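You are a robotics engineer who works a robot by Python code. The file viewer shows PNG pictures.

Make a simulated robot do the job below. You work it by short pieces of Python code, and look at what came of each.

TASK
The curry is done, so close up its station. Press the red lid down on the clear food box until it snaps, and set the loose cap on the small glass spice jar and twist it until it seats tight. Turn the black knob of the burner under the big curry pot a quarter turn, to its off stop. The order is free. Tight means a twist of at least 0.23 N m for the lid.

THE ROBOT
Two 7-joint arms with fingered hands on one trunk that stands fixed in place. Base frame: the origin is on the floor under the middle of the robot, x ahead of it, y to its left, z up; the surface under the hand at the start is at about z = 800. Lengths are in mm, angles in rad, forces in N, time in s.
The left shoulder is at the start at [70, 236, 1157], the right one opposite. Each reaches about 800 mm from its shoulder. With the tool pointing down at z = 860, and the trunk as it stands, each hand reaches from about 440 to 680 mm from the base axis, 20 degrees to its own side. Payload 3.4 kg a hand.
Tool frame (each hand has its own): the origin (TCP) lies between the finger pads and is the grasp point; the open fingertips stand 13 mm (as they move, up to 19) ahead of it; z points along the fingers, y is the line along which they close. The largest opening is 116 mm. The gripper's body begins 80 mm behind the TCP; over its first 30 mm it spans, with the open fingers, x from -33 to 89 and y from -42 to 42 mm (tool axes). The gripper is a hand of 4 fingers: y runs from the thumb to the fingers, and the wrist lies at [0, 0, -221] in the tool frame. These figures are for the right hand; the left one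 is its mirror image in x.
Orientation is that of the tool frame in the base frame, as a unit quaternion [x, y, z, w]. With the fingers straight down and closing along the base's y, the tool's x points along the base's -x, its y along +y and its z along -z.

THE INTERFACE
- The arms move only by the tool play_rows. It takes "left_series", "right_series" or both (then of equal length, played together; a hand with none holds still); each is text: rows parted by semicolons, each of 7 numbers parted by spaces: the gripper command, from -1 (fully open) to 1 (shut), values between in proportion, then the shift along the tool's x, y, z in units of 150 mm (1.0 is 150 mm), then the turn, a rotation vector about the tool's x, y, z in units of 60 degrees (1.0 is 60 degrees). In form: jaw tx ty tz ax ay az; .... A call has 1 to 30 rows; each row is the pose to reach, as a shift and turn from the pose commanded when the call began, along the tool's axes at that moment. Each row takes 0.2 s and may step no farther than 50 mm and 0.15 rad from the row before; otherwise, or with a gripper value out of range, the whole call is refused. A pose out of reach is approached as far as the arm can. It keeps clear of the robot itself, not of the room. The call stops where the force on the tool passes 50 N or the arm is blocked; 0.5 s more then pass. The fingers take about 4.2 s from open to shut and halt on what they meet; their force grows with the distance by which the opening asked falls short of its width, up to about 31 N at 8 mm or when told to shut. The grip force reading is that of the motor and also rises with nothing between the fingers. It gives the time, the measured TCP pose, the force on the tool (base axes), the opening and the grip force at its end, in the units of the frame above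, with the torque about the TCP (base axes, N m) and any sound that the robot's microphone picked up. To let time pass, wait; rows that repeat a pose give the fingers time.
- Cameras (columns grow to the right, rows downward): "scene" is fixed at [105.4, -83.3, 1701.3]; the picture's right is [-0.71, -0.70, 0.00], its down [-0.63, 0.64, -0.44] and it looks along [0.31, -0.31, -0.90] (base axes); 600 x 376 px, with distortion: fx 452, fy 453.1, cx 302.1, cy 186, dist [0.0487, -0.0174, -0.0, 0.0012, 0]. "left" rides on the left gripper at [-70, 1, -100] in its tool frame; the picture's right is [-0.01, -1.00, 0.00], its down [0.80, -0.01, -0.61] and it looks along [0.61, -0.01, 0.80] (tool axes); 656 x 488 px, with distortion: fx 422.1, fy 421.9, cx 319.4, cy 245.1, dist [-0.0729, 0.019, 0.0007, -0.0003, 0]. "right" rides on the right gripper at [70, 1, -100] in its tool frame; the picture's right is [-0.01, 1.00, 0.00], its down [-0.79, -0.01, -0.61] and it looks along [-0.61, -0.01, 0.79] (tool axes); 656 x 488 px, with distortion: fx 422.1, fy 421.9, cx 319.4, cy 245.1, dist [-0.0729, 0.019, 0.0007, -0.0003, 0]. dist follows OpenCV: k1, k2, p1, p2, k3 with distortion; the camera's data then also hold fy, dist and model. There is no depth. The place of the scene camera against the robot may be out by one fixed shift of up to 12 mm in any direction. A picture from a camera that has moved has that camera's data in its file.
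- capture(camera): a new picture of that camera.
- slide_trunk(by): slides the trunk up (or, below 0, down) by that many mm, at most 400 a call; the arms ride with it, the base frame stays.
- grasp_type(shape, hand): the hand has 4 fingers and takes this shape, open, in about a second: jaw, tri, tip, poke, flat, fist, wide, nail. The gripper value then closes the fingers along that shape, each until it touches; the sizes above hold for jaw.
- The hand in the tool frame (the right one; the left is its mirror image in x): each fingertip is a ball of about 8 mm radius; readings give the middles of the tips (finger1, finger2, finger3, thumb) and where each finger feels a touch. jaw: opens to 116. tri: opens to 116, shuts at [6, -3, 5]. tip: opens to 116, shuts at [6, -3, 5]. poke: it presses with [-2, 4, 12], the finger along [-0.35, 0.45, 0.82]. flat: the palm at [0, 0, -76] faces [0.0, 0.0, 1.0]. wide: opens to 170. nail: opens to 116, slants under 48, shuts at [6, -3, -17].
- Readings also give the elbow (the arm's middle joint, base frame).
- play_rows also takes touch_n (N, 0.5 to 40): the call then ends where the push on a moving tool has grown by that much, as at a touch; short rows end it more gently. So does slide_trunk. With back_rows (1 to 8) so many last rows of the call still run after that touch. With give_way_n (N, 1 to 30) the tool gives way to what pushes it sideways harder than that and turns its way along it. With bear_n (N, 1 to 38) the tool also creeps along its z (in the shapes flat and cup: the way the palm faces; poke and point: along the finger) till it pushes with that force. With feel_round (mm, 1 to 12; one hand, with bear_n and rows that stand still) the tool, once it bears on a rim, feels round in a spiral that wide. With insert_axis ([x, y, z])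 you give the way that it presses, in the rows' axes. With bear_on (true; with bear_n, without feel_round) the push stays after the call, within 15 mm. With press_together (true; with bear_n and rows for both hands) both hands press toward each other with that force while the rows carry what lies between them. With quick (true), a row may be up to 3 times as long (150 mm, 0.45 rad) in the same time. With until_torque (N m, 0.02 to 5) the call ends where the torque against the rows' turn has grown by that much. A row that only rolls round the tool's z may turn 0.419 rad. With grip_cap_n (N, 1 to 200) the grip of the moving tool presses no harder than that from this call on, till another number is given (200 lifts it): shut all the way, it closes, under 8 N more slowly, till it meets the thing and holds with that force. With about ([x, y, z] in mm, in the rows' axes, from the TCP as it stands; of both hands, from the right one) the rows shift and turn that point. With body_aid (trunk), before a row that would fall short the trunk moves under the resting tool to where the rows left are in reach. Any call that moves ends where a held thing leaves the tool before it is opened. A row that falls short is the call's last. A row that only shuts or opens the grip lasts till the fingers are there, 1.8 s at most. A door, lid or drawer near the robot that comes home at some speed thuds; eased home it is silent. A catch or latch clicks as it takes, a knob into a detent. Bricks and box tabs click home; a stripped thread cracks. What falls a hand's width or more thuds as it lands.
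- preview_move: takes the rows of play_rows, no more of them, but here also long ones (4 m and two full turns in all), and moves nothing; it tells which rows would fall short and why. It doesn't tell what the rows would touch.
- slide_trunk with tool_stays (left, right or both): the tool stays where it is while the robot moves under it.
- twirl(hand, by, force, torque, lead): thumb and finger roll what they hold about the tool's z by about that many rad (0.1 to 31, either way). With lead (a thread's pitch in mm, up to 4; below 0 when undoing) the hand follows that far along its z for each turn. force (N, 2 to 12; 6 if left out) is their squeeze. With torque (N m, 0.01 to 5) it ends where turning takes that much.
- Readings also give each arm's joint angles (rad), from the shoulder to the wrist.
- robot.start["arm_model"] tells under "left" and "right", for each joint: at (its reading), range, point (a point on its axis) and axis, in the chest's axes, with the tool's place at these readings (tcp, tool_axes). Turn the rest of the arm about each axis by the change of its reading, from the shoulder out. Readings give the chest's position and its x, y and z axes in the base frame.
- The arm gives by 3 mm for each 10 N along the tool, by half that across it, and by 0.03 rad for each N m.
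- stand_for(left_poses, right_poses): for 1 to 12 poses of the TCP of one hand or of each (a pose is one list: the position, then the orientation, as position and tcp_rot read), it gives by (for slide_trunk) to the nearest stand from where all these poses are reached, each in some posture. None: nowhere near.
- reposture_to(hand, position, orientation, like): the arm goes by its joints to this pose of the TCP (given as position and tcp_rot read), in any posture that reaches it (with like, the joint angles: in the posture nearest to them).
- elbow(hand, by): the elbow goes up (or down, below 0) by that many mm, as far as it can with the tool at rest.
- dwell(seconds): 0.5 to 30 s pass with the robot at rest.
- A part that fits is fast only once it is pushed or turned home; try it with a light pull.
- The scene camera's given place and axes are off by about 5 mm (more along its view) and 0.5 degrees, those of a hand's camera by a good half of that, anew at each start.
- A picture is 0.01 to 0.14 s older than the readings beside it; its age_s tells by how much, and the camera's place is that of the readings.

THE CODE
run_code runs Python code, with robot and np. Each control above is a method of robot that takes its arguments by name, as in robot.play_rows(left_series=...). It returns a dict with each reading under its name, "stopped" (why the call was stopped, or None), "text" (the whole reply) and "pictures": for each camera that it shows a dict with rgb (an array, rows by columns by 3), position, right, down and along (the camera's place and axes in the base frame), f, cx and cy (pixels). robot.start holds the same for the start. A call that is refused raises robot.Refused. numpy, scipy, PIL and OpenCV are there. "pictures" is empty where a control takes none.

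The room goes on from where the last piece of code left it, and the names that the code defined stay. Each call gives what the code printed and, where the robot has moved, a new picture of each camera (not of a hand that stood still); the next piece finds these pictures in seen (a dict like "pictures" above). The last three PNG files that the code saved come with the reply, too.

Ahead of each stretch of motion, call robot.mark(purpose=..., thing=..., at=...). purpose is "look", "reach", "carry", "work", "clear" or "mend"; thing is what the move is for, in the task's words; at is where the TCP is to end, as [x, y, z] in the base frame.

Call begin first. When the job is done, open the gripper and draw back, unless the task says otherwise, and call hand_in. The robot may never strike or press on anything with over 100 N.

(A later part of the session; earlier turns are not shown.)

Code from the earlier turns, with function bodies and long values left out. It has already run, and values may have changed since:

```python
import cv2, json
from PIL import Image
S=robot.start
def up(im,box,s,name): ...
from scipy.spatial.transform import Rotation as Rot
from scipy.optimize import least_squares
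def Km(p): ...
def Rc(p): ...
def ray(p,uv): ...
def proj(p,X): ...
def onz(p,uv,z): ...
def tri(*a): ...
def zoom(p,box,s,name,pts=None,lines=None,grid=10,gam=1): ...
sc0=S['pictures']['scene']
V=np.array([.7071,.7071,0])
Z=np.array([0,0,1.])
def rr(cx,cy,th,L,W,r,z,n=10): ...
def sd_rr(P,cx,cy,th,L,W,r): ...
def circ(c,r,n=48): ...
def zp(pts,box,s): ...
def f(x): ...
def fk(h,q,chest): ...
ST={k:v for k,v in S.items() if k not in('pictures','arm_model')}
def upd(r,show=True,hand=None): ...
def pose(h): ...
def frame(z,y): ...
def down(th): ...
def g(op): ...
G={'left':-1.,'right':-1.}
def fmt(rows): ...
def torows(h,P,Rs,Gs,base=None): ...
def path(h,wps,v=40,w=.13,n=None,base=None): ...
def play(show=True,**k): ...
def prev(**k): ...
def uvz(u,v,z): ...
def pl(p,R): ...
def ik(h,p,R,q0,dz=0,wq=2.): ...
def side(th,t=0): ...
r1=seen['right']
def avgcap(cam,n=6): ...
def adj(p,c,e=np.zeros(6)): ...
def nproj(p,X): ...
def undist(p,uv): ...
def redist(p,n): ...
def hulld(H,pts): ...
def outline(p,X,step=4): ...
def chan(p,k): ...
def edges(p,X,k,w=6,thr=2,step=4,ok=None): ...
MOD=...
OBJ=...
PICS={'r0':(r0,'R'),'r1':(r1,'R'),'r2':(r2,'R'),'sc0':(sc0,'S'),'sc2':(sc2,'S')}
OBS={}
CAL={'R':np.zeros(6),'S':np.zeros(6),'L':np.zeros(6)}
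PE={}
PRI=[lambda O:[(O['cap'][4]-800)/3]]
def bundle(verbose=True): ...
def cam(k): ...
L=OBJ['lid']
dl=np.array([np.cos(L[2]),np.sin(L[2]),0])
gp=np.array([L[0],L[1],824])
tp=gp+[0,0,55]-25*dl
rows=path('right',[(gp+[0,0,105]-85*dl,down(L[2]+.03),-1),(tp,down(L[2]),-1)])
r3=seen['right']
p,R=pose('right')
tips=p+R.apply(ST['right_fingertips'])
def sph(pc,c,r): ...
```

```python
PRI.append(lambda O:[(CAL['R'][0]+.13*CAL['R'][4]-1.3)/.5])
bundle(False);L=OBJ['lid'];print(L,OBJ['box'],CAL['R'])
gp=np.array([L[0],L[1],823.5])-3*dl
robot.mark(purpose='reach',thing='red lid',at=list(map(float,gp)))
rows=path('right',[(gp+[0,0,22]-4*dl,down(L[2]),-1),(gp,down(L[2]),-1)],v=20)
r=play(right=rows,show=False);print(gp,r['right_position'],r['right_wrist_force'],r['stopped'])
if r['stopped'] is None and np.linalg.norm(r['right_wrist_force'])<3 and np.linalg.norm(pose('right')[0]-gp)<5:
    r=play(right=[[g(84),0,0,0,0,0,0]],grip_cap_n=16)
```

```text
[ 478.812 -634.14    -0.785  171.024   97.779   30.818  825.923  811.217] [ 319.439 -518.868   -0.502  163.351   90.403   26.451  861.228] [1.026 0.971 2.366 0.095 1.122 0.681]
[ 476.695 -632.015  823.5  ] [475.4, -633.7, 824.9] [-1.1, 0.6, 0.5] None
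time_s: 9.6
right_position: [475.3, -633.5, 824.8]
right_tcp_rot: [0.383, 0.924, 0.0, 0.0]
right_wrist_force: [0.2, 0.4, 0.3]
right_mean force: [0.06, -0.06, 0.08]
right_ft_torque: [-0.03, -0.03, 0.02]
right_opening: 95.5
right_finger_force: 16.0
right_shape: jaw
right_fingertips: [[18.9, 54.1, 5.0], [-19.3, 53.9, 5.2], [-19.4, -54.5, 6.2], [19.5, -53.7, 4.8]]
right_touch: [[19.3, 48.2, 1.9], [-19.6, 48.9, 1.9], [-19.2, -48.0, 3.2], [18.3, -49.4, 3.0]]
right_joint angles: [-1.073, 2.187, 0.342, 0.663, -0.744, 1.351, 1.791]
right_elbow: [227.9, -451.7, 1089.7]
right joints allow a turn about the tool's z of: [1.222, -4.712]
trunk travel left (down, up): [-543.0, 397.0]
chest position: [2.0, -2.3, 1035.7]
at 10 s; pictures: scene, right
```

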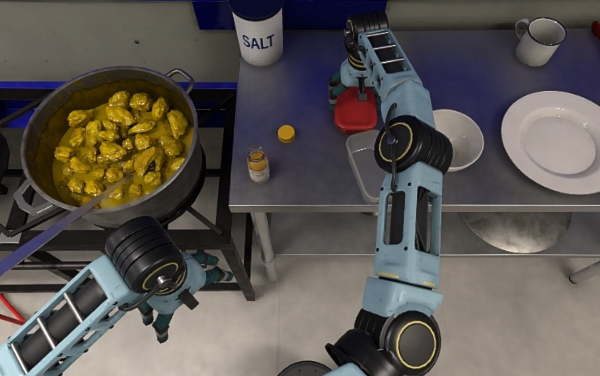

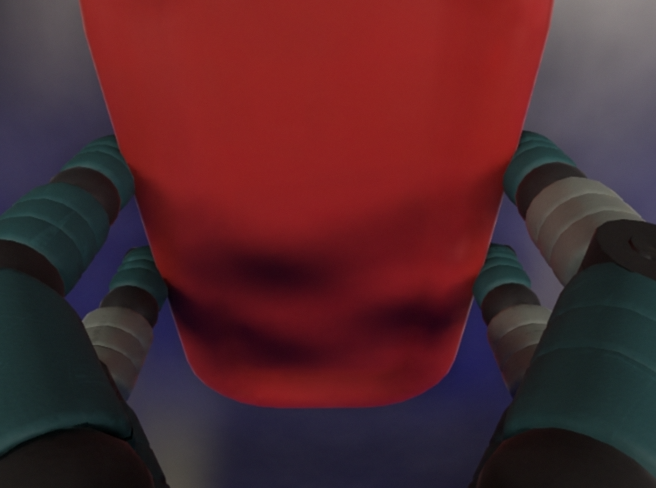

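```python
r4=seen['right'];PICS['r4']=(r4,'R');PO4=pose('right')
OBJ['lidh']=OBJ['lid'][:3].copy();MOD['lidh']=lambda x:MOD['lid'](np.r_[x,OBJ['lid'][3:]])
PRI.append(lambda O:[((O['lidh']-O['lid'][:3])[:2]@dl[:2])/.3,(O['lid'][4]-97.4)/.5,((np.r_[O['lidh'][:2],0]-PO4[0])@V)/.6])
OBS['r4','lidh']=edges(cam('r4'),MOD['lid'](OBJ['lid']),'red',12,thr=1.5,step=8)
bundle()
Lh=OBJ['lidh'];L=OBJ['lid'];B=OBJ['box']
inh=PO4[1].inv().apply(np.r_[Lh[:2],L[6]]-PO4[0]-PE['r4'][:3]);Rin=(Rot.from_rotvec(PE['r4'][3:]*1e-3)*PO4[1]).inv()*down(Lh[2]);print('lid in hand',inh,Rin.as_rotvec())
Rb=down(B[2])*Rin.inv();pb=np.r_[B[:2],0]-Rb.apply(inh)*[1,1,0]
p=pose('right')[0]
rows=path('right',[(p+[0,0,45]-6*dl,down(L[2]),G['right']),(p+[0,0,92]-28*dl,down(L[2]+.03),G['right']),(pb+[0,0,925]+40*dl,down(B[2]-.03),G['right']),(pb+[0,0,902],Rb,G['right'])],v=30)
prev(right=rows);print(pb)
```

```text
box [ 319.49  -519.125   -0.503  163.5     90.41    26.487  861.36 ] +- [1.05 0.82 0.   0.64 0.39 0.36 2.16]
lid [ 478.934 -634.472   -0.785  171.65    97.767   31.271  826.223  811.581] +- [1.14 0.93 0.   0.61 0.25 0.34 2.05 2.16]
cap [ 530.325 -459.242  817.962   18.903  800.552] +- [1.62 0.95 2.25 0.18 2.25]
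lidh [ 477.791 -635.717   -0.784] +- [0.95 0.95 0.  ]
R [ 1.001  0.793  2.211 -1.432  0.321  0.104] +- [0.48 1.43 1.76 1.63 2.23 2.57]
S [ 2.164  3.17  -4.504  0.146 -0.334 -4.081] +- [3.96 4.02 4.36 3.87 3.92 3.87]
L [ 0.  0. -0.  0.  0.  0.] +- [2. 2. 3. 4. 4. 4.]
r0 [ 0.216  0.037  0.367 -0.296 -1.061  0.546] +- [0.52 0.52 0.5  1.78 1.65 1.51]
r1 [-0.114 -0.005 -0.815  2.281 -0.124 -1.016] +- [0.49 0.5  0.43 1.92 1.85 1.61]
r2 [ 0.346 -0.148  0.378 -0.305  0.642  0.322] +- [0.52 0.52 0.45 1.94 1.72 1.59]
r3 [-0.195 -0.108 -0.013  0.48   1.216 -0.084] +- [0.51 0.51 0.38 2.   2.01 1.91]
r4 [-0.348  0.075  0.058 -1.596  0.352 -0.244] +- [0.49 0.49 0.43 1.8  1.88 2.46]
{('r0', 'box'): 0.14, ('r1', 'box'): 0.2, ('r2', 'box'): 0.17, ('sc0', 'box'): 0.21, ('r0', 'lid'): 0.08, ('r1', 'lid'): 0.17, ('r2', 'lid'): 0.12, ('sc2', 'lid'): 0.14, ('r0', 'cap'): 0.12, ('r1', 'cap'): 0.17, ('sc2', 'cap'): 0.1, ('r3', 'lid'): 0.11, ('r4', 'lidh'): 0.17}
lid in hand [-3.628  0.389 -1.366] [-0.001  0.001 -0.002]
{'right': 11} every row is in reach
right fingertips at the last pose, as now bent (base frame): [[325.0, -461.0, 896.0], [358.0, -479.0, 896.0], [306.0, -574.0, 895.0], [273.0, -556.0, 896.0]]
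[ 316.127 -517.712    0.   ]
at 10 s; pictures: scene
```

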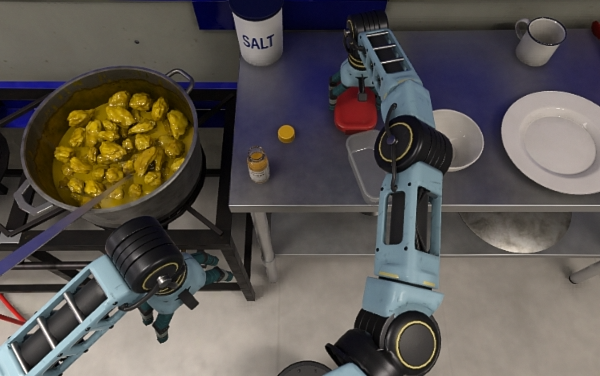

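```python
robot.mark(purpose='carry',thing='red lid',at=[float(pb[0]),float(pb[1]),902.])
rows=path('right',[(p+[0,0,45]-6*dl,down(L[2]),G['right']),(p+[0,0,92]-28*dl,down(L[2]+.03),G['right']),(pb+[0,0,922]+40*dl,down(B[2]-.03),G['right']),(pb+[0,0,902],Rb,G['right'])],v=24)
r=play(right=rows);print(pb,Rb.as_quat())
```

```text
time_s: 13.1
right_position: [314.4, -517.5, 901.4]
right_tcp_rot: [0.251, 0.968, -0.001, 0.001]
right_wrist_force: [0.8, 0.3, -0.4]
right_ft_torque: [0.0, 0.01, 0.0]
right_opening: 95.5
right_finger_force: 16.7
right_shape: jaw
right_fingertips: [[19.0, 54.0, 4.9], [-19.3, 53.9, 5.2], [-19.4, -54.5, 6.2], [19.5, -53.7, 4.8]]
right_touch: [[18.6, 49.6, 1.8], [-18.5, 48.6, 2.4], [-19.1, -47.8, 2.7], [18.8, -47.8, 2.7]]
right_joint angles: [0.572, 2.169, -0.682, 1.913, -1.11, 1.389, 2.019]
right_elbow: [12.5, -473.8, 1162.3]
right joints allow a turn about the tool's z of: [1.222, -5.061]
trunk travel left (down, up): [-543.0, 397.0]
chest position: [2.1, -1.8, 1035.7]
[ 316.127 -517.712    0.   ] [ 0.25   0.968 -0.001  0.   ]
at 13 s; pictures: scene, right
```

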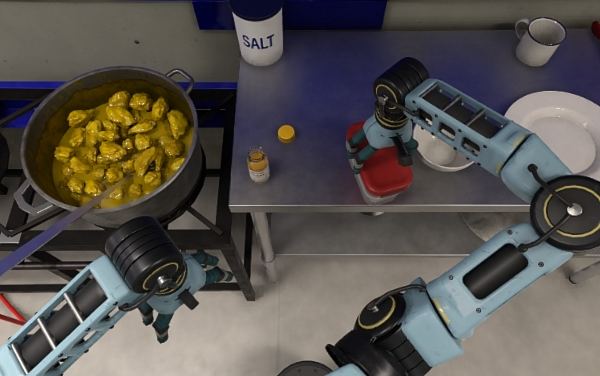

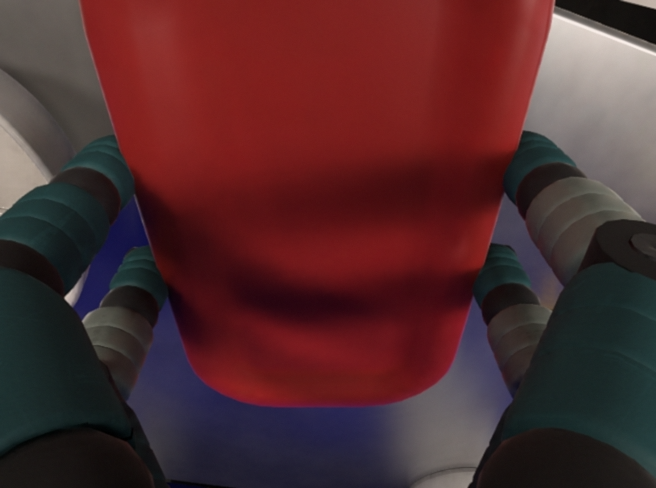

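```python
sc5=avgcap('scene');PICS['sc5']=(sc5,'S');r5=seen['right']
p,R=pose('right');c=p+R.apply(inh);x0=np.r_[c[:2],B[2],L[3:6],c[2],c[2]-14.6]
E=edges(cam('sc5'),MOD['lid'](x0),'red',3,thr=6,step=2,ok=lambda u,v:(v<140 and u<358) or (v>172 and u<372) or (u>406 and 168<v<186))
UDe=undist(sc5,E)
o=least_squares(lambda x:hulld(nproj(cam('sc5'),MOD['lid'](np.r_[x,x0[3:]])),UDe),x0[:3],loss='soft_l1',f_scale=.3)
print('by hand',x0[:3],'by scene',o.x,'box',B[:3],len(E),np.abs(o.fun).mean())
zoom(cam('sc5'),(335,110,425,215),10,'a.png',pts=E,lines=[MOD['lid'](x0),MOD['box'](B)],gam=.7)
```

```text
0.6651794803386686
by hand [ 317.758 -518.92    -0.503] by scene [ 317.461 -520.436   -0.499] box [ 319.49  -519.125   -0.503] 36 0.21478651102875415
at 13 s; pictures: a.png
```

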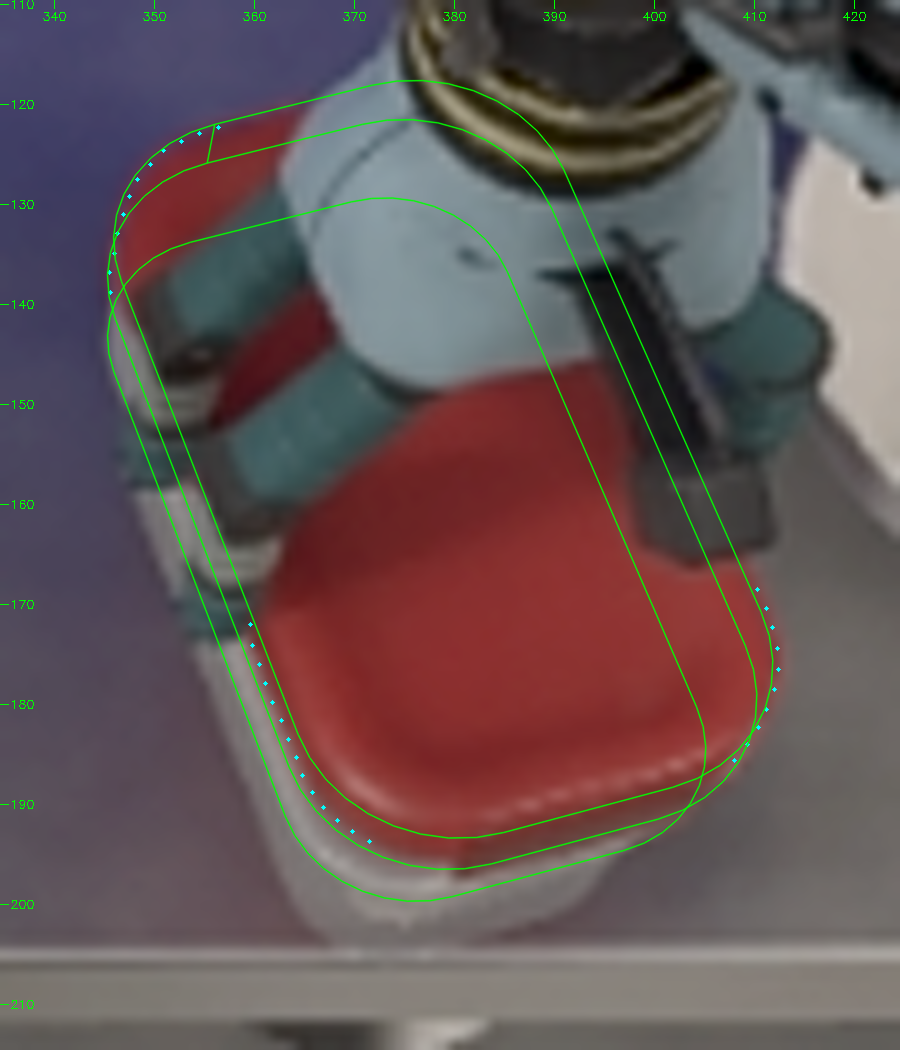

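```python
robot.mark(purpose='carry',thing='red lid',at=[float(pb[0]),float(pb[1]),864.])
p,R=pose('right');t=p+[1.5,.4,0]
rows=path('right',[([t[0],t[1],892],R,G['right']),([t[0],t[1],856],R,G['right'])],v=4)
r=play(right=rows,touch_n=3)
```

```text
time_s: 15.7
right_position: [317.3, -517.2, 871.7]
right_tcp_rot: [0.251, 0.968, -0.003, 0.004]
right_wrist_force: [-0.8, 0.2, 1.6]
right_ft_torque: [-0.15, -0.06, -0.02]
right_opening: 95.8
right_finger_force: 15.8
right_shape: jaw
right_fingertips: [[19.0, 54.0, 4.9], [-19.3, 53.9, 5.2], [-19.4, -54.5, 6.2], [19.1, -53.0, 4.9]]
right_touch: [[19.5, 50.1, 2.6], [-18.6, 50.0, 1.7], [-19.6, -48.0, 1.9], [19.1, -48.4, 3.2]]
right_joint angles: [0.55, 2.149, -0.733, 1.939, -1.152, 1.309, 2.04]
right_elbow: [19.8, -478.0, 1160.3]
right joints allow a turn about the tool's z of: [1.222, -5.061]
trunk travel left (down, up): [-542.0, 398.0]
chest position: [1.9, -1.5, 1035.7]
stopped in row 10 (right hand): the force on the tool changed by as much as was asked; the commanded pose now lies on the row's line, as far along as the tool got
at 16 s; pictures: scene, right
```

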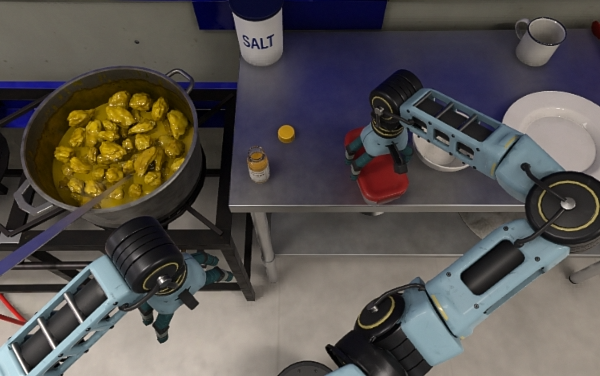

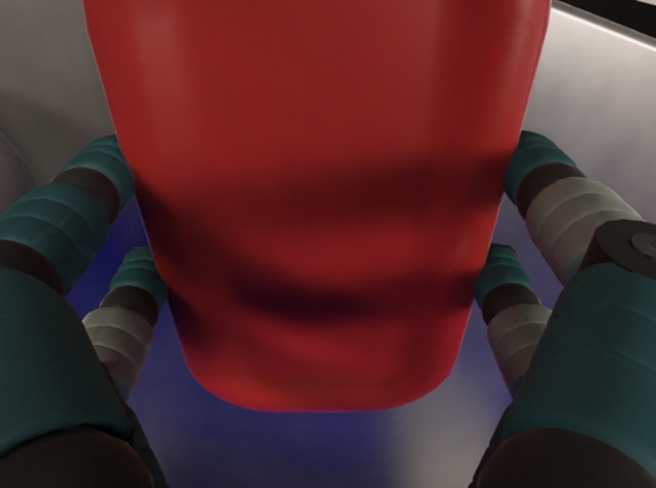

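```python
sc6=avgcap('scene');PICS['sc6']=(sc6,'S');r6=seen['right']
def lid6(x):
    P=MOD['lid'](np.r_[0,0,0,L[3:6],0,-14.6]);return (Rot.from_euler('z',x[3])*Rot.from_rotvec([x[4],x[5],0])).apply(P)+x[:3]
p,R=pose('right');c=p+R.apply(inh);x0=np.r_[c,B[2],0,0]
c6=adj(r6,CAL['R']);E=edges(c6,lid6(x0),'red',10,thr=2,step=6);UDe=undist(r6,E)
o=least_squares(lambda x:hulld(nproj(c6,lid6(x)),UDe),x0,loss='soft_l1',f_scale=.3,x_scale=[1,1,1,.01,.01,.01]);print(x0,o.x);x1=o.x
E=edges(cam('sc6'),lid6(x1),'red',3,thr=6,step=2,ok=lambda u,v:(v<143 and u<358) or (v>178 and u<372) or (u>402 and 174<v<190));UDe=undist(sc6,E)
o=least_squares(lambda x:hulld(nproj(cam('sc6'),lid6(np.r_[x[:2],x1[2],x[2],x1[4:]])),UDe),x1[[0,1,3]],loss='soft_l1',f_scale=.3);print('scene',o.x,B[:3])
zoom(cam('sc6'),(335,110,425,215),10,'a.png',gam=.7)
zoom(cam('sc5'),(335,110,425,215),10,'b.png',gam=.7)
T=[robot.capture(camera='right') for _ in range(6)];print(T[0]['text'])
```

```text
0.6653064299643775
[ 320.651 -518.612  873.098   -0.503    0.       0.   ] [ 319.291 -518.536  875.43    -0.507   -0.003   -0.027]
scene [ 319.113 -519.312   -0.501] [ 319.49  -519.125   -0.503]
taken
at 16 s; pictures: a.png, b.png
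```

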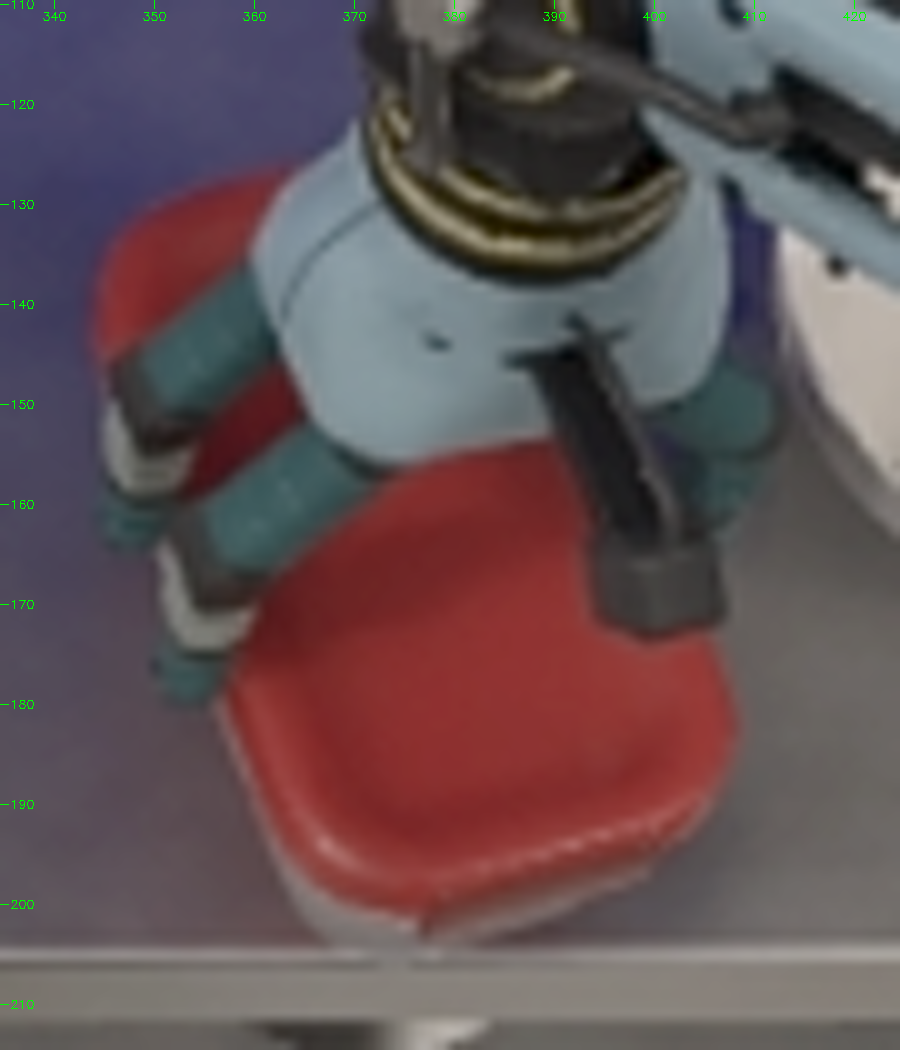

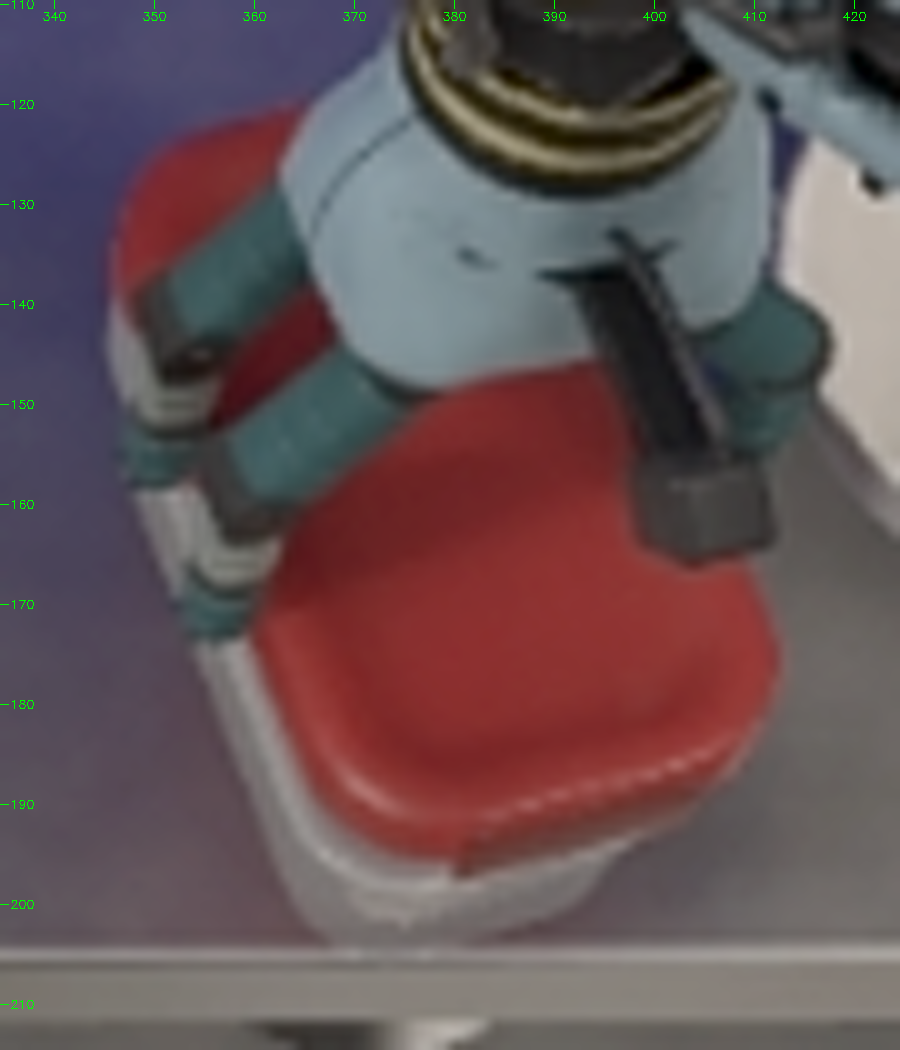

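```python
db=np.array([np.cos(B[2]),np.sin(B[2]),0]);nb=np.cross(Z,db)
def rel(h,ds,gg=None):
    p,R=pose(h);return torows(h,[p+d for d in ds],[R]*len(ds),[G[h] if gg is None else gg]*len(ds))
s=1.2*db-1.5*nb
robot.mark(purpose='carry',thing='red lid',at=[317.5,-519.,864.])
r=play(right=rel('right',[s*.5+Z*1.2,s+Z*1.2,s-Z*1,s-Z*3,s-Z*5,s-Z*7,s-Z*9,s-Z*11,s-Z*13]),touch_n=4)
```

```text
time_s: 17.9
right_position: [317.5, -519.7, 866.2]
right_tcp_rot: [0.251, 0.968, -0.001, 0.001]
right_wrist_force: [-0.6, 0.3, 1.2]
right_ft_torque: [-0.02, 0.01, 0.01]
right_opening: 95.7
right_finger_force: 15.8
right_shape: jaw
right_fingertips: [[18.3, 54.2, 4.2], [-19.3, 53.9, 5.2], [-19.4, -54.5, 6.2], [19.1, -53.0, 4.9]]
right_touch: [[18.4, 48.9, 1.9], [-18.9, 48.7, 2.4], [-18.7, -48.1, 3.4], [19.6, -48.4, 1.9]]
right_joint angles: [0.543, 2.138, -0.745, 1.932, -1.157, 1.299, 2.035]
right_elbow: [21.7, -475.9, 1161.5]
right joints allow a turn about the tool's z of: [1.222, -5.061]
trunk travel left (down, up): [-543.0, 397.0]
chest position: [2.0, -1.6, 1035.7]
stopped in row 8 (right hand): the force on the tool changed by as much as was asked; the commanded pose now lies on the row's line, as far along as the tool got
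at 18 s; pictures: scene, right
```

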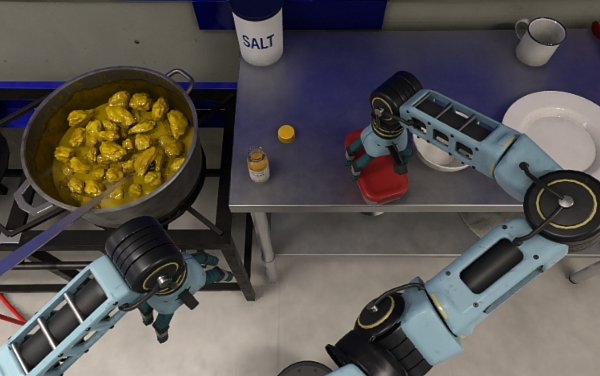

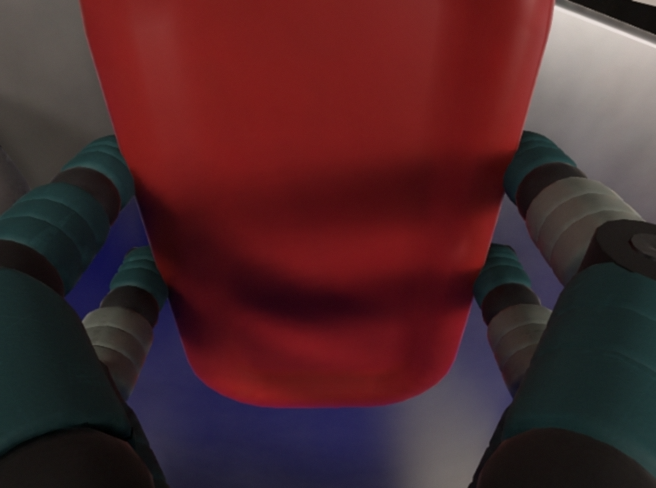

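```python
sc7=avgcap('scene');r7=seen['right']
robot.mark(purpose='work',thing='red lid',at=[317.5,-519.7,862.])
r=play(right=rel('right',[Z*0]+[-Z*d for d in (1.5,3,5,7,9,11,12.5,14)]),grip_cap_n=30,touch_n=36)
```

```text
0.6659316583139396
time_s: 20.0
right_position: [317.2, -519.6, 863.4]
right_tcp_rot: [0.251, 0.968, -0.003, 0.006]
right_wrist_force: [0.6, -3.7, 26.7]
right_ft_torque: [0.06, 0.06, -0.01]
right_opening: 93.8
right_finger_force: 30.0
right_shape: jaw
right_fingertips: [[18.7, 53.9, 5.7], [-19.2, 53.6, 5.9], [-18.9, -53.0, 6.1], [19.1, -53.0, 4.9]]
right_touch: [[19.1, 49.4, 0.8], [-18.6, 49.9, 2.5], [-18.9, -48.0, 1.6], [19.2, -47.2, 2.1]]
right_joint angles: [0.538, 2.133, -0.754, 1.93, -1.166, 1.279, 2.035]
right_elbow: [22.3, -478.9, 1157.4]
right joints allow a turn about the tool's z of: [1.222, -5.061]
trunk travel left (down, up): [-543.0, 397.0]
chest position: [-1.6, 0.4, 1035.1]
heard: snap
at 20 s; pictures: scene
```

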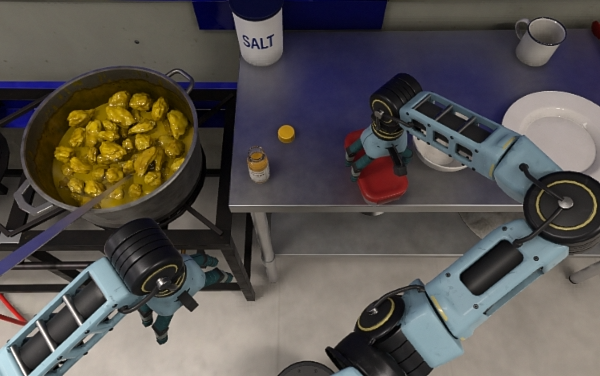

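```python
sc8=avgcap('scene');r8=robot.capture(camera='right')['pictures']['right']
p,R=pose('right');c=p+R.apply(inh);x0=np.r_[c,B[2],0,0]
c8=adj(r8,CAL['R']);E=edges(c8,lid6(x0),'red',10,thr=2,step=6);UDe=undist(r8,E)
o=least_squares(lambda x:hulld(nproj(c8,lid6(x)),UDe),x0,loss='soft_l1',f_scale=.3,x_scale=[1,1,1,.01,.01,.01]);print(x0,o.x)
robot.mark(purpose='work',thing='red lid',at=[317.5,-519.7,873.])
r=play(right=rel('right',[Z*d for d in (5,10,14,18,21,21,21)]))
sc9=avgcap('scene')
a=[cv2.resize((255*(q['rgb'][165:215,345:420]/255.)**.7).astype(np.uint8),None,fx=9,fy=9,interpolation=cv2.INTER_CUBIC) for q in (sc0,sc7,sc8,sc9)]
Image.fromarray(np.vstack([np.hstack(a[:2]),np.hstack(a[2:])])).save('a.png')
```

```text
0.6658793833738631
[ 320.546 -521.011  864.812   -0.503    0.       0.   ] [ 320.231 -519.975  867.783   -0.505   -0.002   -0.007]
time_s: 21.4
right_position: [316.6, -518.4, 871.8]
right_tcp_rot: [0.252, 0.968, -0.002, 0.002]
right_wrist_force: [-0.9, -0.4, 0.0]
right_mean force: [0.16, -0.34, -1.67]
right_ft_torque: [0.0, -0.01, -0.03]
right_opening: 93.9
right_finger_force: 29.9
right_shape: jaw
right_fingertips: [[18.7, 53.9, 5.7], [-19.2, 53.6, 5.9], [-18.9, -53.0, 6.1], [19.1, -53.0, 4.9]]
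right_touch: [[19.4, 49.1, 1.8], [-19.2, 48.3, 3.0], [-19.2, -47.5, 3.4], [19.0, -48.4, 2.8]]
right_joint angles: [0.545, 2.15, -0.733, 1.934, -1.145, 1.309, 2.033]
right_elbow: [16.9, -474.5, 1161.7]
right joints allow a turn about the tool's z of: [1.222, -5.061]
trunk travel left (down, up): [-543.0, 397.0]
chest position: [1.5, -1.5, 1035.7]
0.665928671783737
at 21 s; pictures: scene, right, a.png
```

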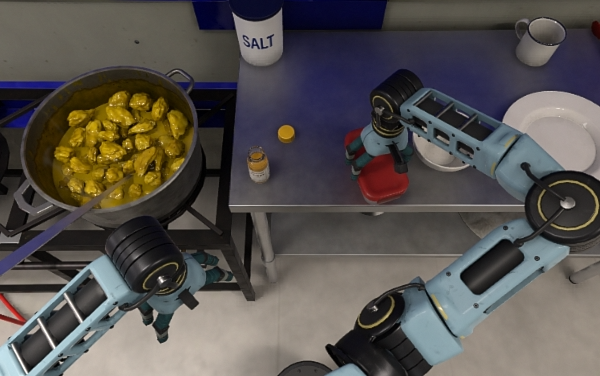

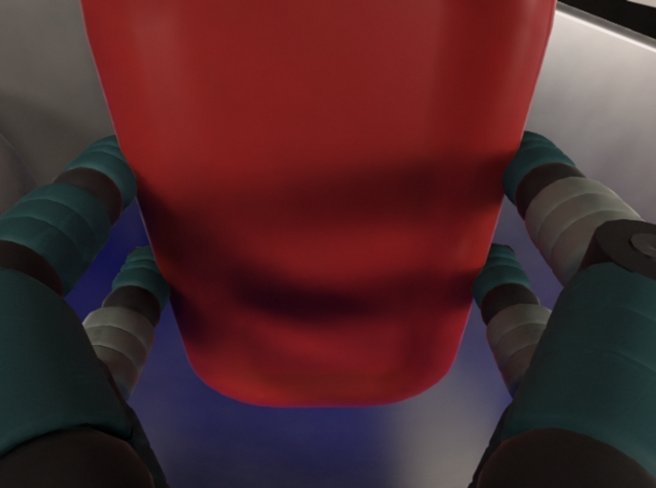

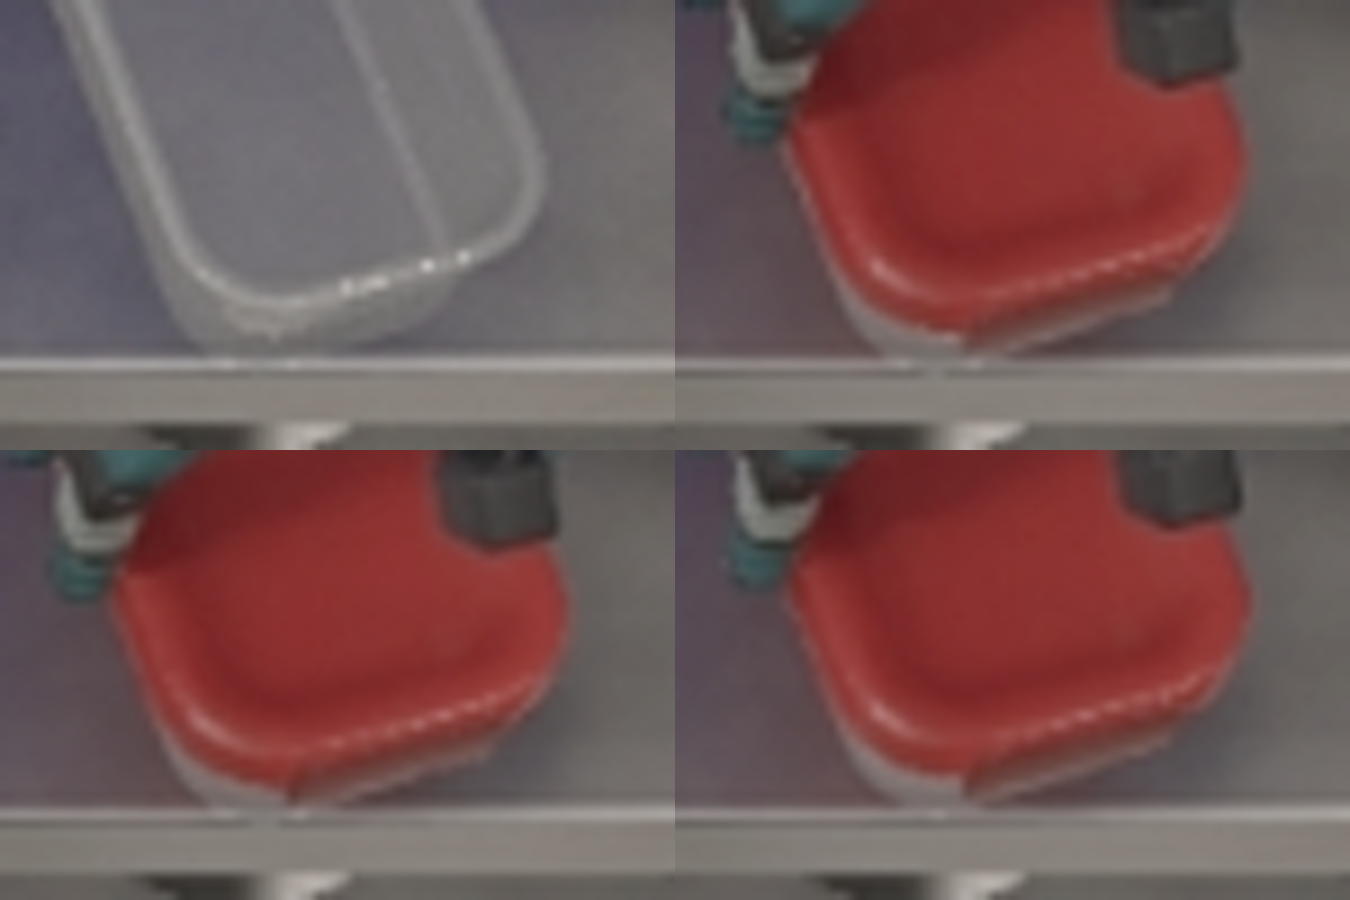

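```python
robot.mark(purpose='carry',thing='clear food box',at=[317.,-519.,864.])
r=play(right=rel('right',[-Z*d for d in (2.5,5,7,9,11,13)]),touch_n=3,show=False);print(r['stopped'],r['right_position'],r['right_wrist_force'])
robot.mark(purpose='clear',thing='red lid',at=list(map(float,pose('right')[0])))
r=play(right=[[-1,0,0,0,0,0,0]])
# things for the next step, from pictures already taken
sh=dict(cam('sc0'));sh['position']=sh['position']+[0,1,120.2]
for a,b in [((167.5,289.3),(191,309)),((176,282),(198,302.5)),((160,262.5),(186.5,289))]:
    X,e=tri((cam('sc0'),a),(sh,b));print('stub',Rot.from_quat(S['left_tcp_rot']).inv().apply(X-S['left_position']),e)
zoom(r1,(385,190,495,340),7,'a.png')
```

```text
stopped in row 6 (right hand): the force on the tool changed by as much as was asked; the commanded pose now lies on the row's line, as far along as the tool got [318.1, -520.0, 865.0] [-0.5, 1.5, 0.4]
time_s: 24.0
right_position: [318.3, -520.1, 865.0]
right_tcp_rot: [0.252, 0.968, -0.002, 0.002]
right_wrist_force: [-0.1, 0.7, -0.5]
right_mean force: [-0.42, 0.0, -0.24]
right_ft_torque: [-0.03, -0.01, 0.0]
right_opening: 116.1
right_finger_force: 0.0
right_shape: jaw
right_fingertips: [[19.1, 66.4, 5.2], [-19.7, 66.3, 4.5], [-18.4, -64.8, 4.6], [19.9, -66.9, 4.5]]
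right_joint angles: [0.536, 2.14, -0.744, 1.932, -1.155, 1.292, 2.035]
right_elbow: [17.9, -476.9, 1158.7]
right joints allow a turn about the tool's z of: [1.222, -5.061]
trunk travel left (down, up): [-543.0, 397.0]
chest position: [1.5, -1.4, 1035.7]
stub [ 45.819   6.521 -87.841] [0.03248719119478804, 0.032487191194781384]
stub [ 44.888  -5.69  -84.789] [0.23002757371703267, 0.23002757371700439]
stub [  39.995   -7.428 -147.059] [0.2179554081488386, 0.21795540814887682]
at 24 s; pictures: scene, right, a.png
```

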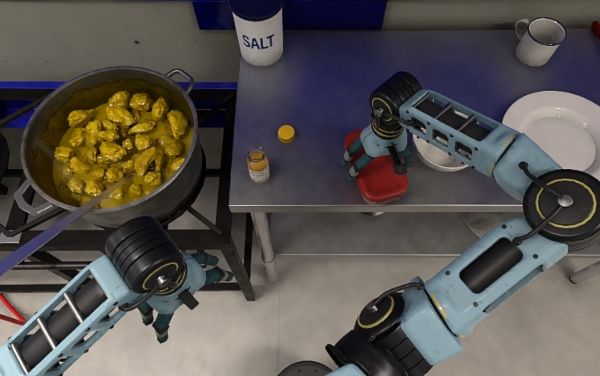

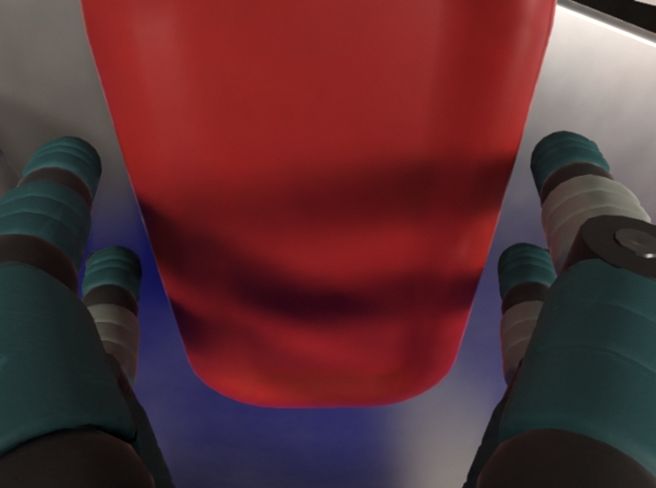

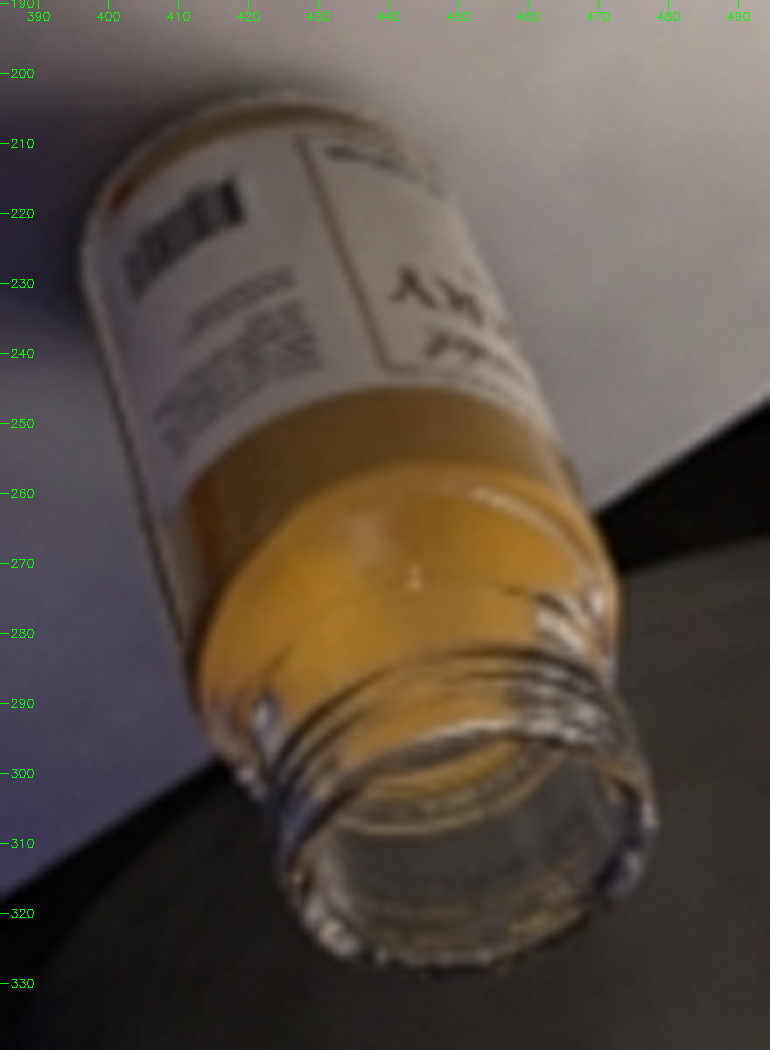

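```python
OBJ['jar']=np.array([494,-344,22.,885]);MOD['jar']=lambda x:np.r_[circ([x[0],x[1],OBJ['cap'][4]+2],x[2]),circ([x[0],x[1],x[3]],x[2])]
OBJ['rim']=np.array([906.,17]);MOD['rim']=lambda x:circ([*OBJ['jar'][:2],x[0]],x[1])
OBS['r1','jar']=zp([(80,255),(95,190),(150,130),(220,96),(290,87),(360,100),(420,145),(475,245),(545,400),(590,510),(110,400),(150,560),(185,695)],(385,190),7)
OBS['r1','rim']=zp([(278,885),(310,945),(380,970),(450,972),(530,958),(610,912),(655,840),(640,780),(580,738),(510,722),(420,738),(340,785),(295,840)],(385,190),7)
OBS['r0','jar']=zp([(838,250),(860,185),(920,130),(1000,110),(1080,135),(1150,260),(1205,370),(865,380),(900,500)],(260,125),7)
OBS['r0','rim']=zp([(975,620),(1010,685),(1085,712),(1170,695),(1230,645),(1250,580),(1220,515),(1150,485),(1070,495),(1000,550)],(260,125),7)
OBS['sc0','rim']=zp([(180,430),(215,375),(265,358),(320,378),(345,425),(320,475),(260,495),(200,475)],(230,110),10)
OBS['sc0','jar']=zp([(175,550),(195,670),(235,722),(300,738),(370,712),(398,650),(385,540)],(230,110),10)
PRI.append(lambda O:[(O['jar'][3]-882)/2])
bundle()
J=OBJ['jar'];C=OBJ['cap']
zoom(cam('r1'),(385,190,495,340),7,'a.png',lines=[MOD['jar'](J),MOD['rim'](OBJ['rim']),circ([*J[:2],872],J[2])])
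```

```text
box [ 319.441 -519.073   -0.503  163.526   90.42    26.49   861.249] +- [1.04 0.8  0.   0.64 0.39 0.36 2.14]
lid [ 478.934 -634.4     -0.785  171.673   97.774   31.274  826.123  811.471] +- [1.13 0.91 0.   0.6  0.25 0.35 2.02 2.14]
cap [ 530.28  -459.122  817.929   18.906  800.529] +- [1.54 0.93 2.23 0.18 2.21]
lidh [ 477.754 -635.675   -0.783] +- [0.93 0.93 0.  ]
jar [ 498.131 -344.366   21.882  882.   ] +- [1.5  0.93 0.24 2.  ]
rim [901.163  16.741] +- [2.03 0.19]
R [ 0.982  0.654  2.232 -1.548  0.544  0.038] +- [0.47 1.41 1.74 1.62 2.18 2.53]
S [ 0.798  2.715 -6.271 -0.576  0.628 -3.709] +- [3.81 3.48 4.15 3.41 3.76 3.6 ]
L [-0. -0. -0. -0. -0.  0.] +- [2. 2. 3. 4. 4. 4.]
r0 [ 0.229  0.009  0.249 -0.353 -1.069  0.706] +- [0.51 0.5  0.49 1.73 1.62 1.48]
r1 [-0.166  0.03  -0.716  2.466 -0.259 -1.055] +- [0.47 0.49 0.4  1.78 1.83 1.57]
r2 [ 0.333 -0.157  0.382 -0.307  0.698  0.328] +- [0.52 0.52 0.45 1.94 1.71 1.59]
r3 [-0.167 -0.101 -0.011  0.512  1.193 -0.114] +- [0.5  0.51 0.38 2.   2.   1.9 ]
r4 [-0.337  0.059  0.063 -1.598  0.421 -0.247] +- [0.49 0.48 0.43 1.79 1.87 2.46]
{('r0', 'box'): 0.16, ('r1', 'box'): 0.19, ('r2', 'box'): 0.16, ('sc0', 'box'): 0.2, ('r0', 'lid'): 0.08, ('r1', 'lid'): 0.15, ('r2', 'lid'): 0.13, ('sc2', 'lid'): 0.1, ('r0', 'cap'): 0.1, ('r1', 'cap'): 0.16, ('sc2', 'cap'): 0.13, ('r3', 'lid'): 0.11, ('r4', 'lidh'): 0.17, ('r1', 'jar'): 0.16, ('r1', 'rim'): 0.33, ('r0', 'jar'): 0.21, ('r0', 'rim'): 0.37, ('sc0', 'rim'): 0.36, ('sc0', 'jar'): 0.26}
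at 24 s; pictures: a.png
```

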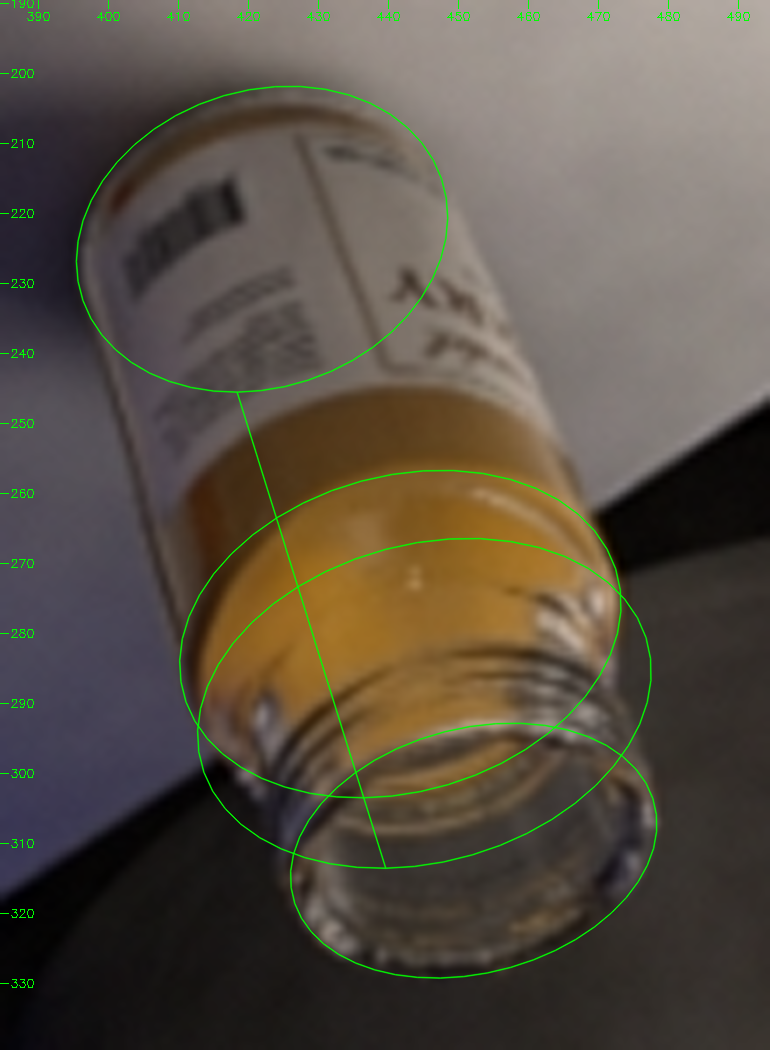

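```python
p,R=pose('right')
RL=side(-60,2);zl=RL.apply(Z);pJ=np.array([J[0],J[1],847.])
wr=[(p+[0,0,38],down(-.42),-1),(np.array([430,-492,925.]),down(.6),g(84)),(np.array([C[0],C[1],872.]),down(1.6),g(52))]
wl=[(pJ-95*zl+[0,0,4],RL,g(80))]
n=max(len(path('right',wr,v=25)),len(path('left',wl)));rowsR=path('right',wr,v=25,n=n);rowsL=path('left',wl,n=n)
prev(right=rowsR,left=rowsL)
print(np.array(rowsR)[:6]*[1,150,150,150,1,1,1])
```

```text
{'right': 19, 'left': 19} left hand would fall short: row 15, 16, 17, 18, 19 (row 15: joint 5 at its end (1 is at the shoulder); short by 17.0 mm and 0.122 rad; another posture of the arm reaches the last pose; with body_aid the robot looks for a place from which the rows are in reach)
left fingertips at the last pose, as now bent (base frame): [[509.0, -233.0, 873.0], [509.0, -232.0, 835.0], [394.0, -298.0, 835.0], [395.0, -299.0, 873.0]]
right fingertips at the last pose, as now bent (base frame): [[464.0, -478.0, 868.0], [462.0, -440.0, 868.0], [593.0, -436.0, 868.0], [596.0, -474.0, 868.0]]
[[ -1.     -0.057  -0.033 -11.584  -0.001   0.001  -0.021]
 [ -1.     -0.16   -0.094 -32.729  -0.002   0.003  -0.064]
 [ -0.958  -1.184   0.779 -41.525  -0.003   0.004  -0.16 ]
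 [ -0.888  -6.582   5.694 -46.536  -0.003   0.004  -0.283]
 [ -0.819 -15.729  14.087 -50.658  -0.004   0.004  -0.405]
 [ -0.75  -27.561  25.015 -53.945  -0.004   0.004  -0.527]]
at 24 s; pictures: scene
```

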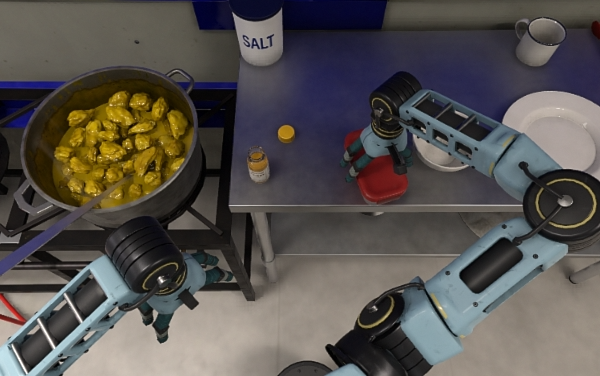

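```python
def sim(h,rows,dz,q=None,base=None):
    q=np.array(ST[h+'_joint angles']) if q is None else q;p0,R0=base or pose(h)
    for k,rw in enumerate(rows):
        q,e,P=ik(h,p0+R0.apply(np.array(rw[1:4])*150),R0*Rot.from_rotvec(np.array(rw[4:])*np.pi/3),q,dz,3)
        if k%3==2 or k==len(rows)-1:print(k,q,round(e,1),P[3])
    return q
for D in (130,160):
  for th in (-60,-66,-72):
    RL=side(th,3);zl=RL.apply(Z)
    rowsL=path('left',[(pJ-95*zl+[0,0,4+D],RL,g(80)),(pJ+[0,0,D],RL,g(80))])
    print(D,th);prev(left=rowsL)
    if D==130 and th==-66:sim('left',rowsL,-120)
```

```text
130 -60
{'left': 18} left hand would fall short: row 14, 15, 16, 17, 18 (row 14: joint 5 at its end (1 is at the shoulder); short by 19.0 mm and 0.105 rad; another posture of the arm reaches the last pose; with body_aid the robot looks for a place from which the rows are in reach)
left fingertips at the last pose, as now bent (base frame): [[557.0, -316.0, 995.0], [556.0, -314.0, 957.0], [441.0, -380.0, 958.0], [442.0, -382.0, 995.0]]
130 -66
{'left': 19} every row is in reach
left fingertips at the last pose, as now bent (base frame): [[559.0, -322.0, 995.0], [558.0, -321.0, 957.0], [438.0, -374.0, 958.0], [439.0, -376.0, 995.0]]
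2 [ 1.736  0.132 -1.213  1.837 -1.515  1.783  0.021] 0.0 [ 339.112  244.968 1091.561]
5 [ 1.705  0.22  -1.229  2.03  -1.774  1.583 -0.093] 0.0 [ 338.89   268.981 1082.566]
8 [ 1.637  0.275 -1.31   2.124 -2.11   1.316 -0.207] 0.0 [ 339.496  283.284 1061.715]
11 [ 1.523  0.275 -1.419  2.068 -2.504  0.974 -0.309] 0.0 [ 340.683  282.462 1027.818]
14 [ 1.23   0.16  -1.354  1.812 -2.832  0.574 -0.596] 0.1 [330.608 251.44  950.546]
17 [ 1.214 -0.163 -1.337  1.303 -2.812  0.324 -0.767] 0.0 [320.816 163.688 949.952]
18 [ 1.235 -0.226 -1.349  1.196 -2.798  0.282 -0.771] 0.0 [317.684 147.022 956.628]
130 -72
{'left': 19} every row is in reach
left fingertips at the last pose, as now bent (base frame): [[561.0, -329.0, 995.0], [561.0, -327.0, 957.0], [435.0, -368.0, 958.0], [436.0, -370.0, 995.0]]
160 -60
{'left': 18} left hand would fall short: row 15, 16, 17, 18 (row 15: joint 5 at its end (1 is at the shoulder); short by 24.0 mm and 0.087 rad; another posture of the arm reaches the last pose; with body_aid the robot looks for a place from which the rows are in reach)
left fingertips at the last pose, as now bent (base frame): [[557.0, -316.0, 1025.0], [556.0, -314.0, 987.0], [441.0, -380.0, 988.0], [442.0, -382.0, 1025.0]]
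160 -66
{'left': 19} every row is in reach
left fingertips at the last pose, as now bent (base frame): [[559.0, -323.0, 1025.0], [559.0, -321.0, 987.0], [438.0, -374.0, 988.0], [439.0, -376.0, 1025.0]]
160 -72
{'left': 19} every row is in reach
left fingertips at the last pose, as now bent (base frame): [[561.0, -329.0, 1025.0], [561.0, -327.0, 987.0], [435.0, -368.0, 988.0], [436.0, -370.0, 1025.0]]
at 24 s; pictures: scene
```

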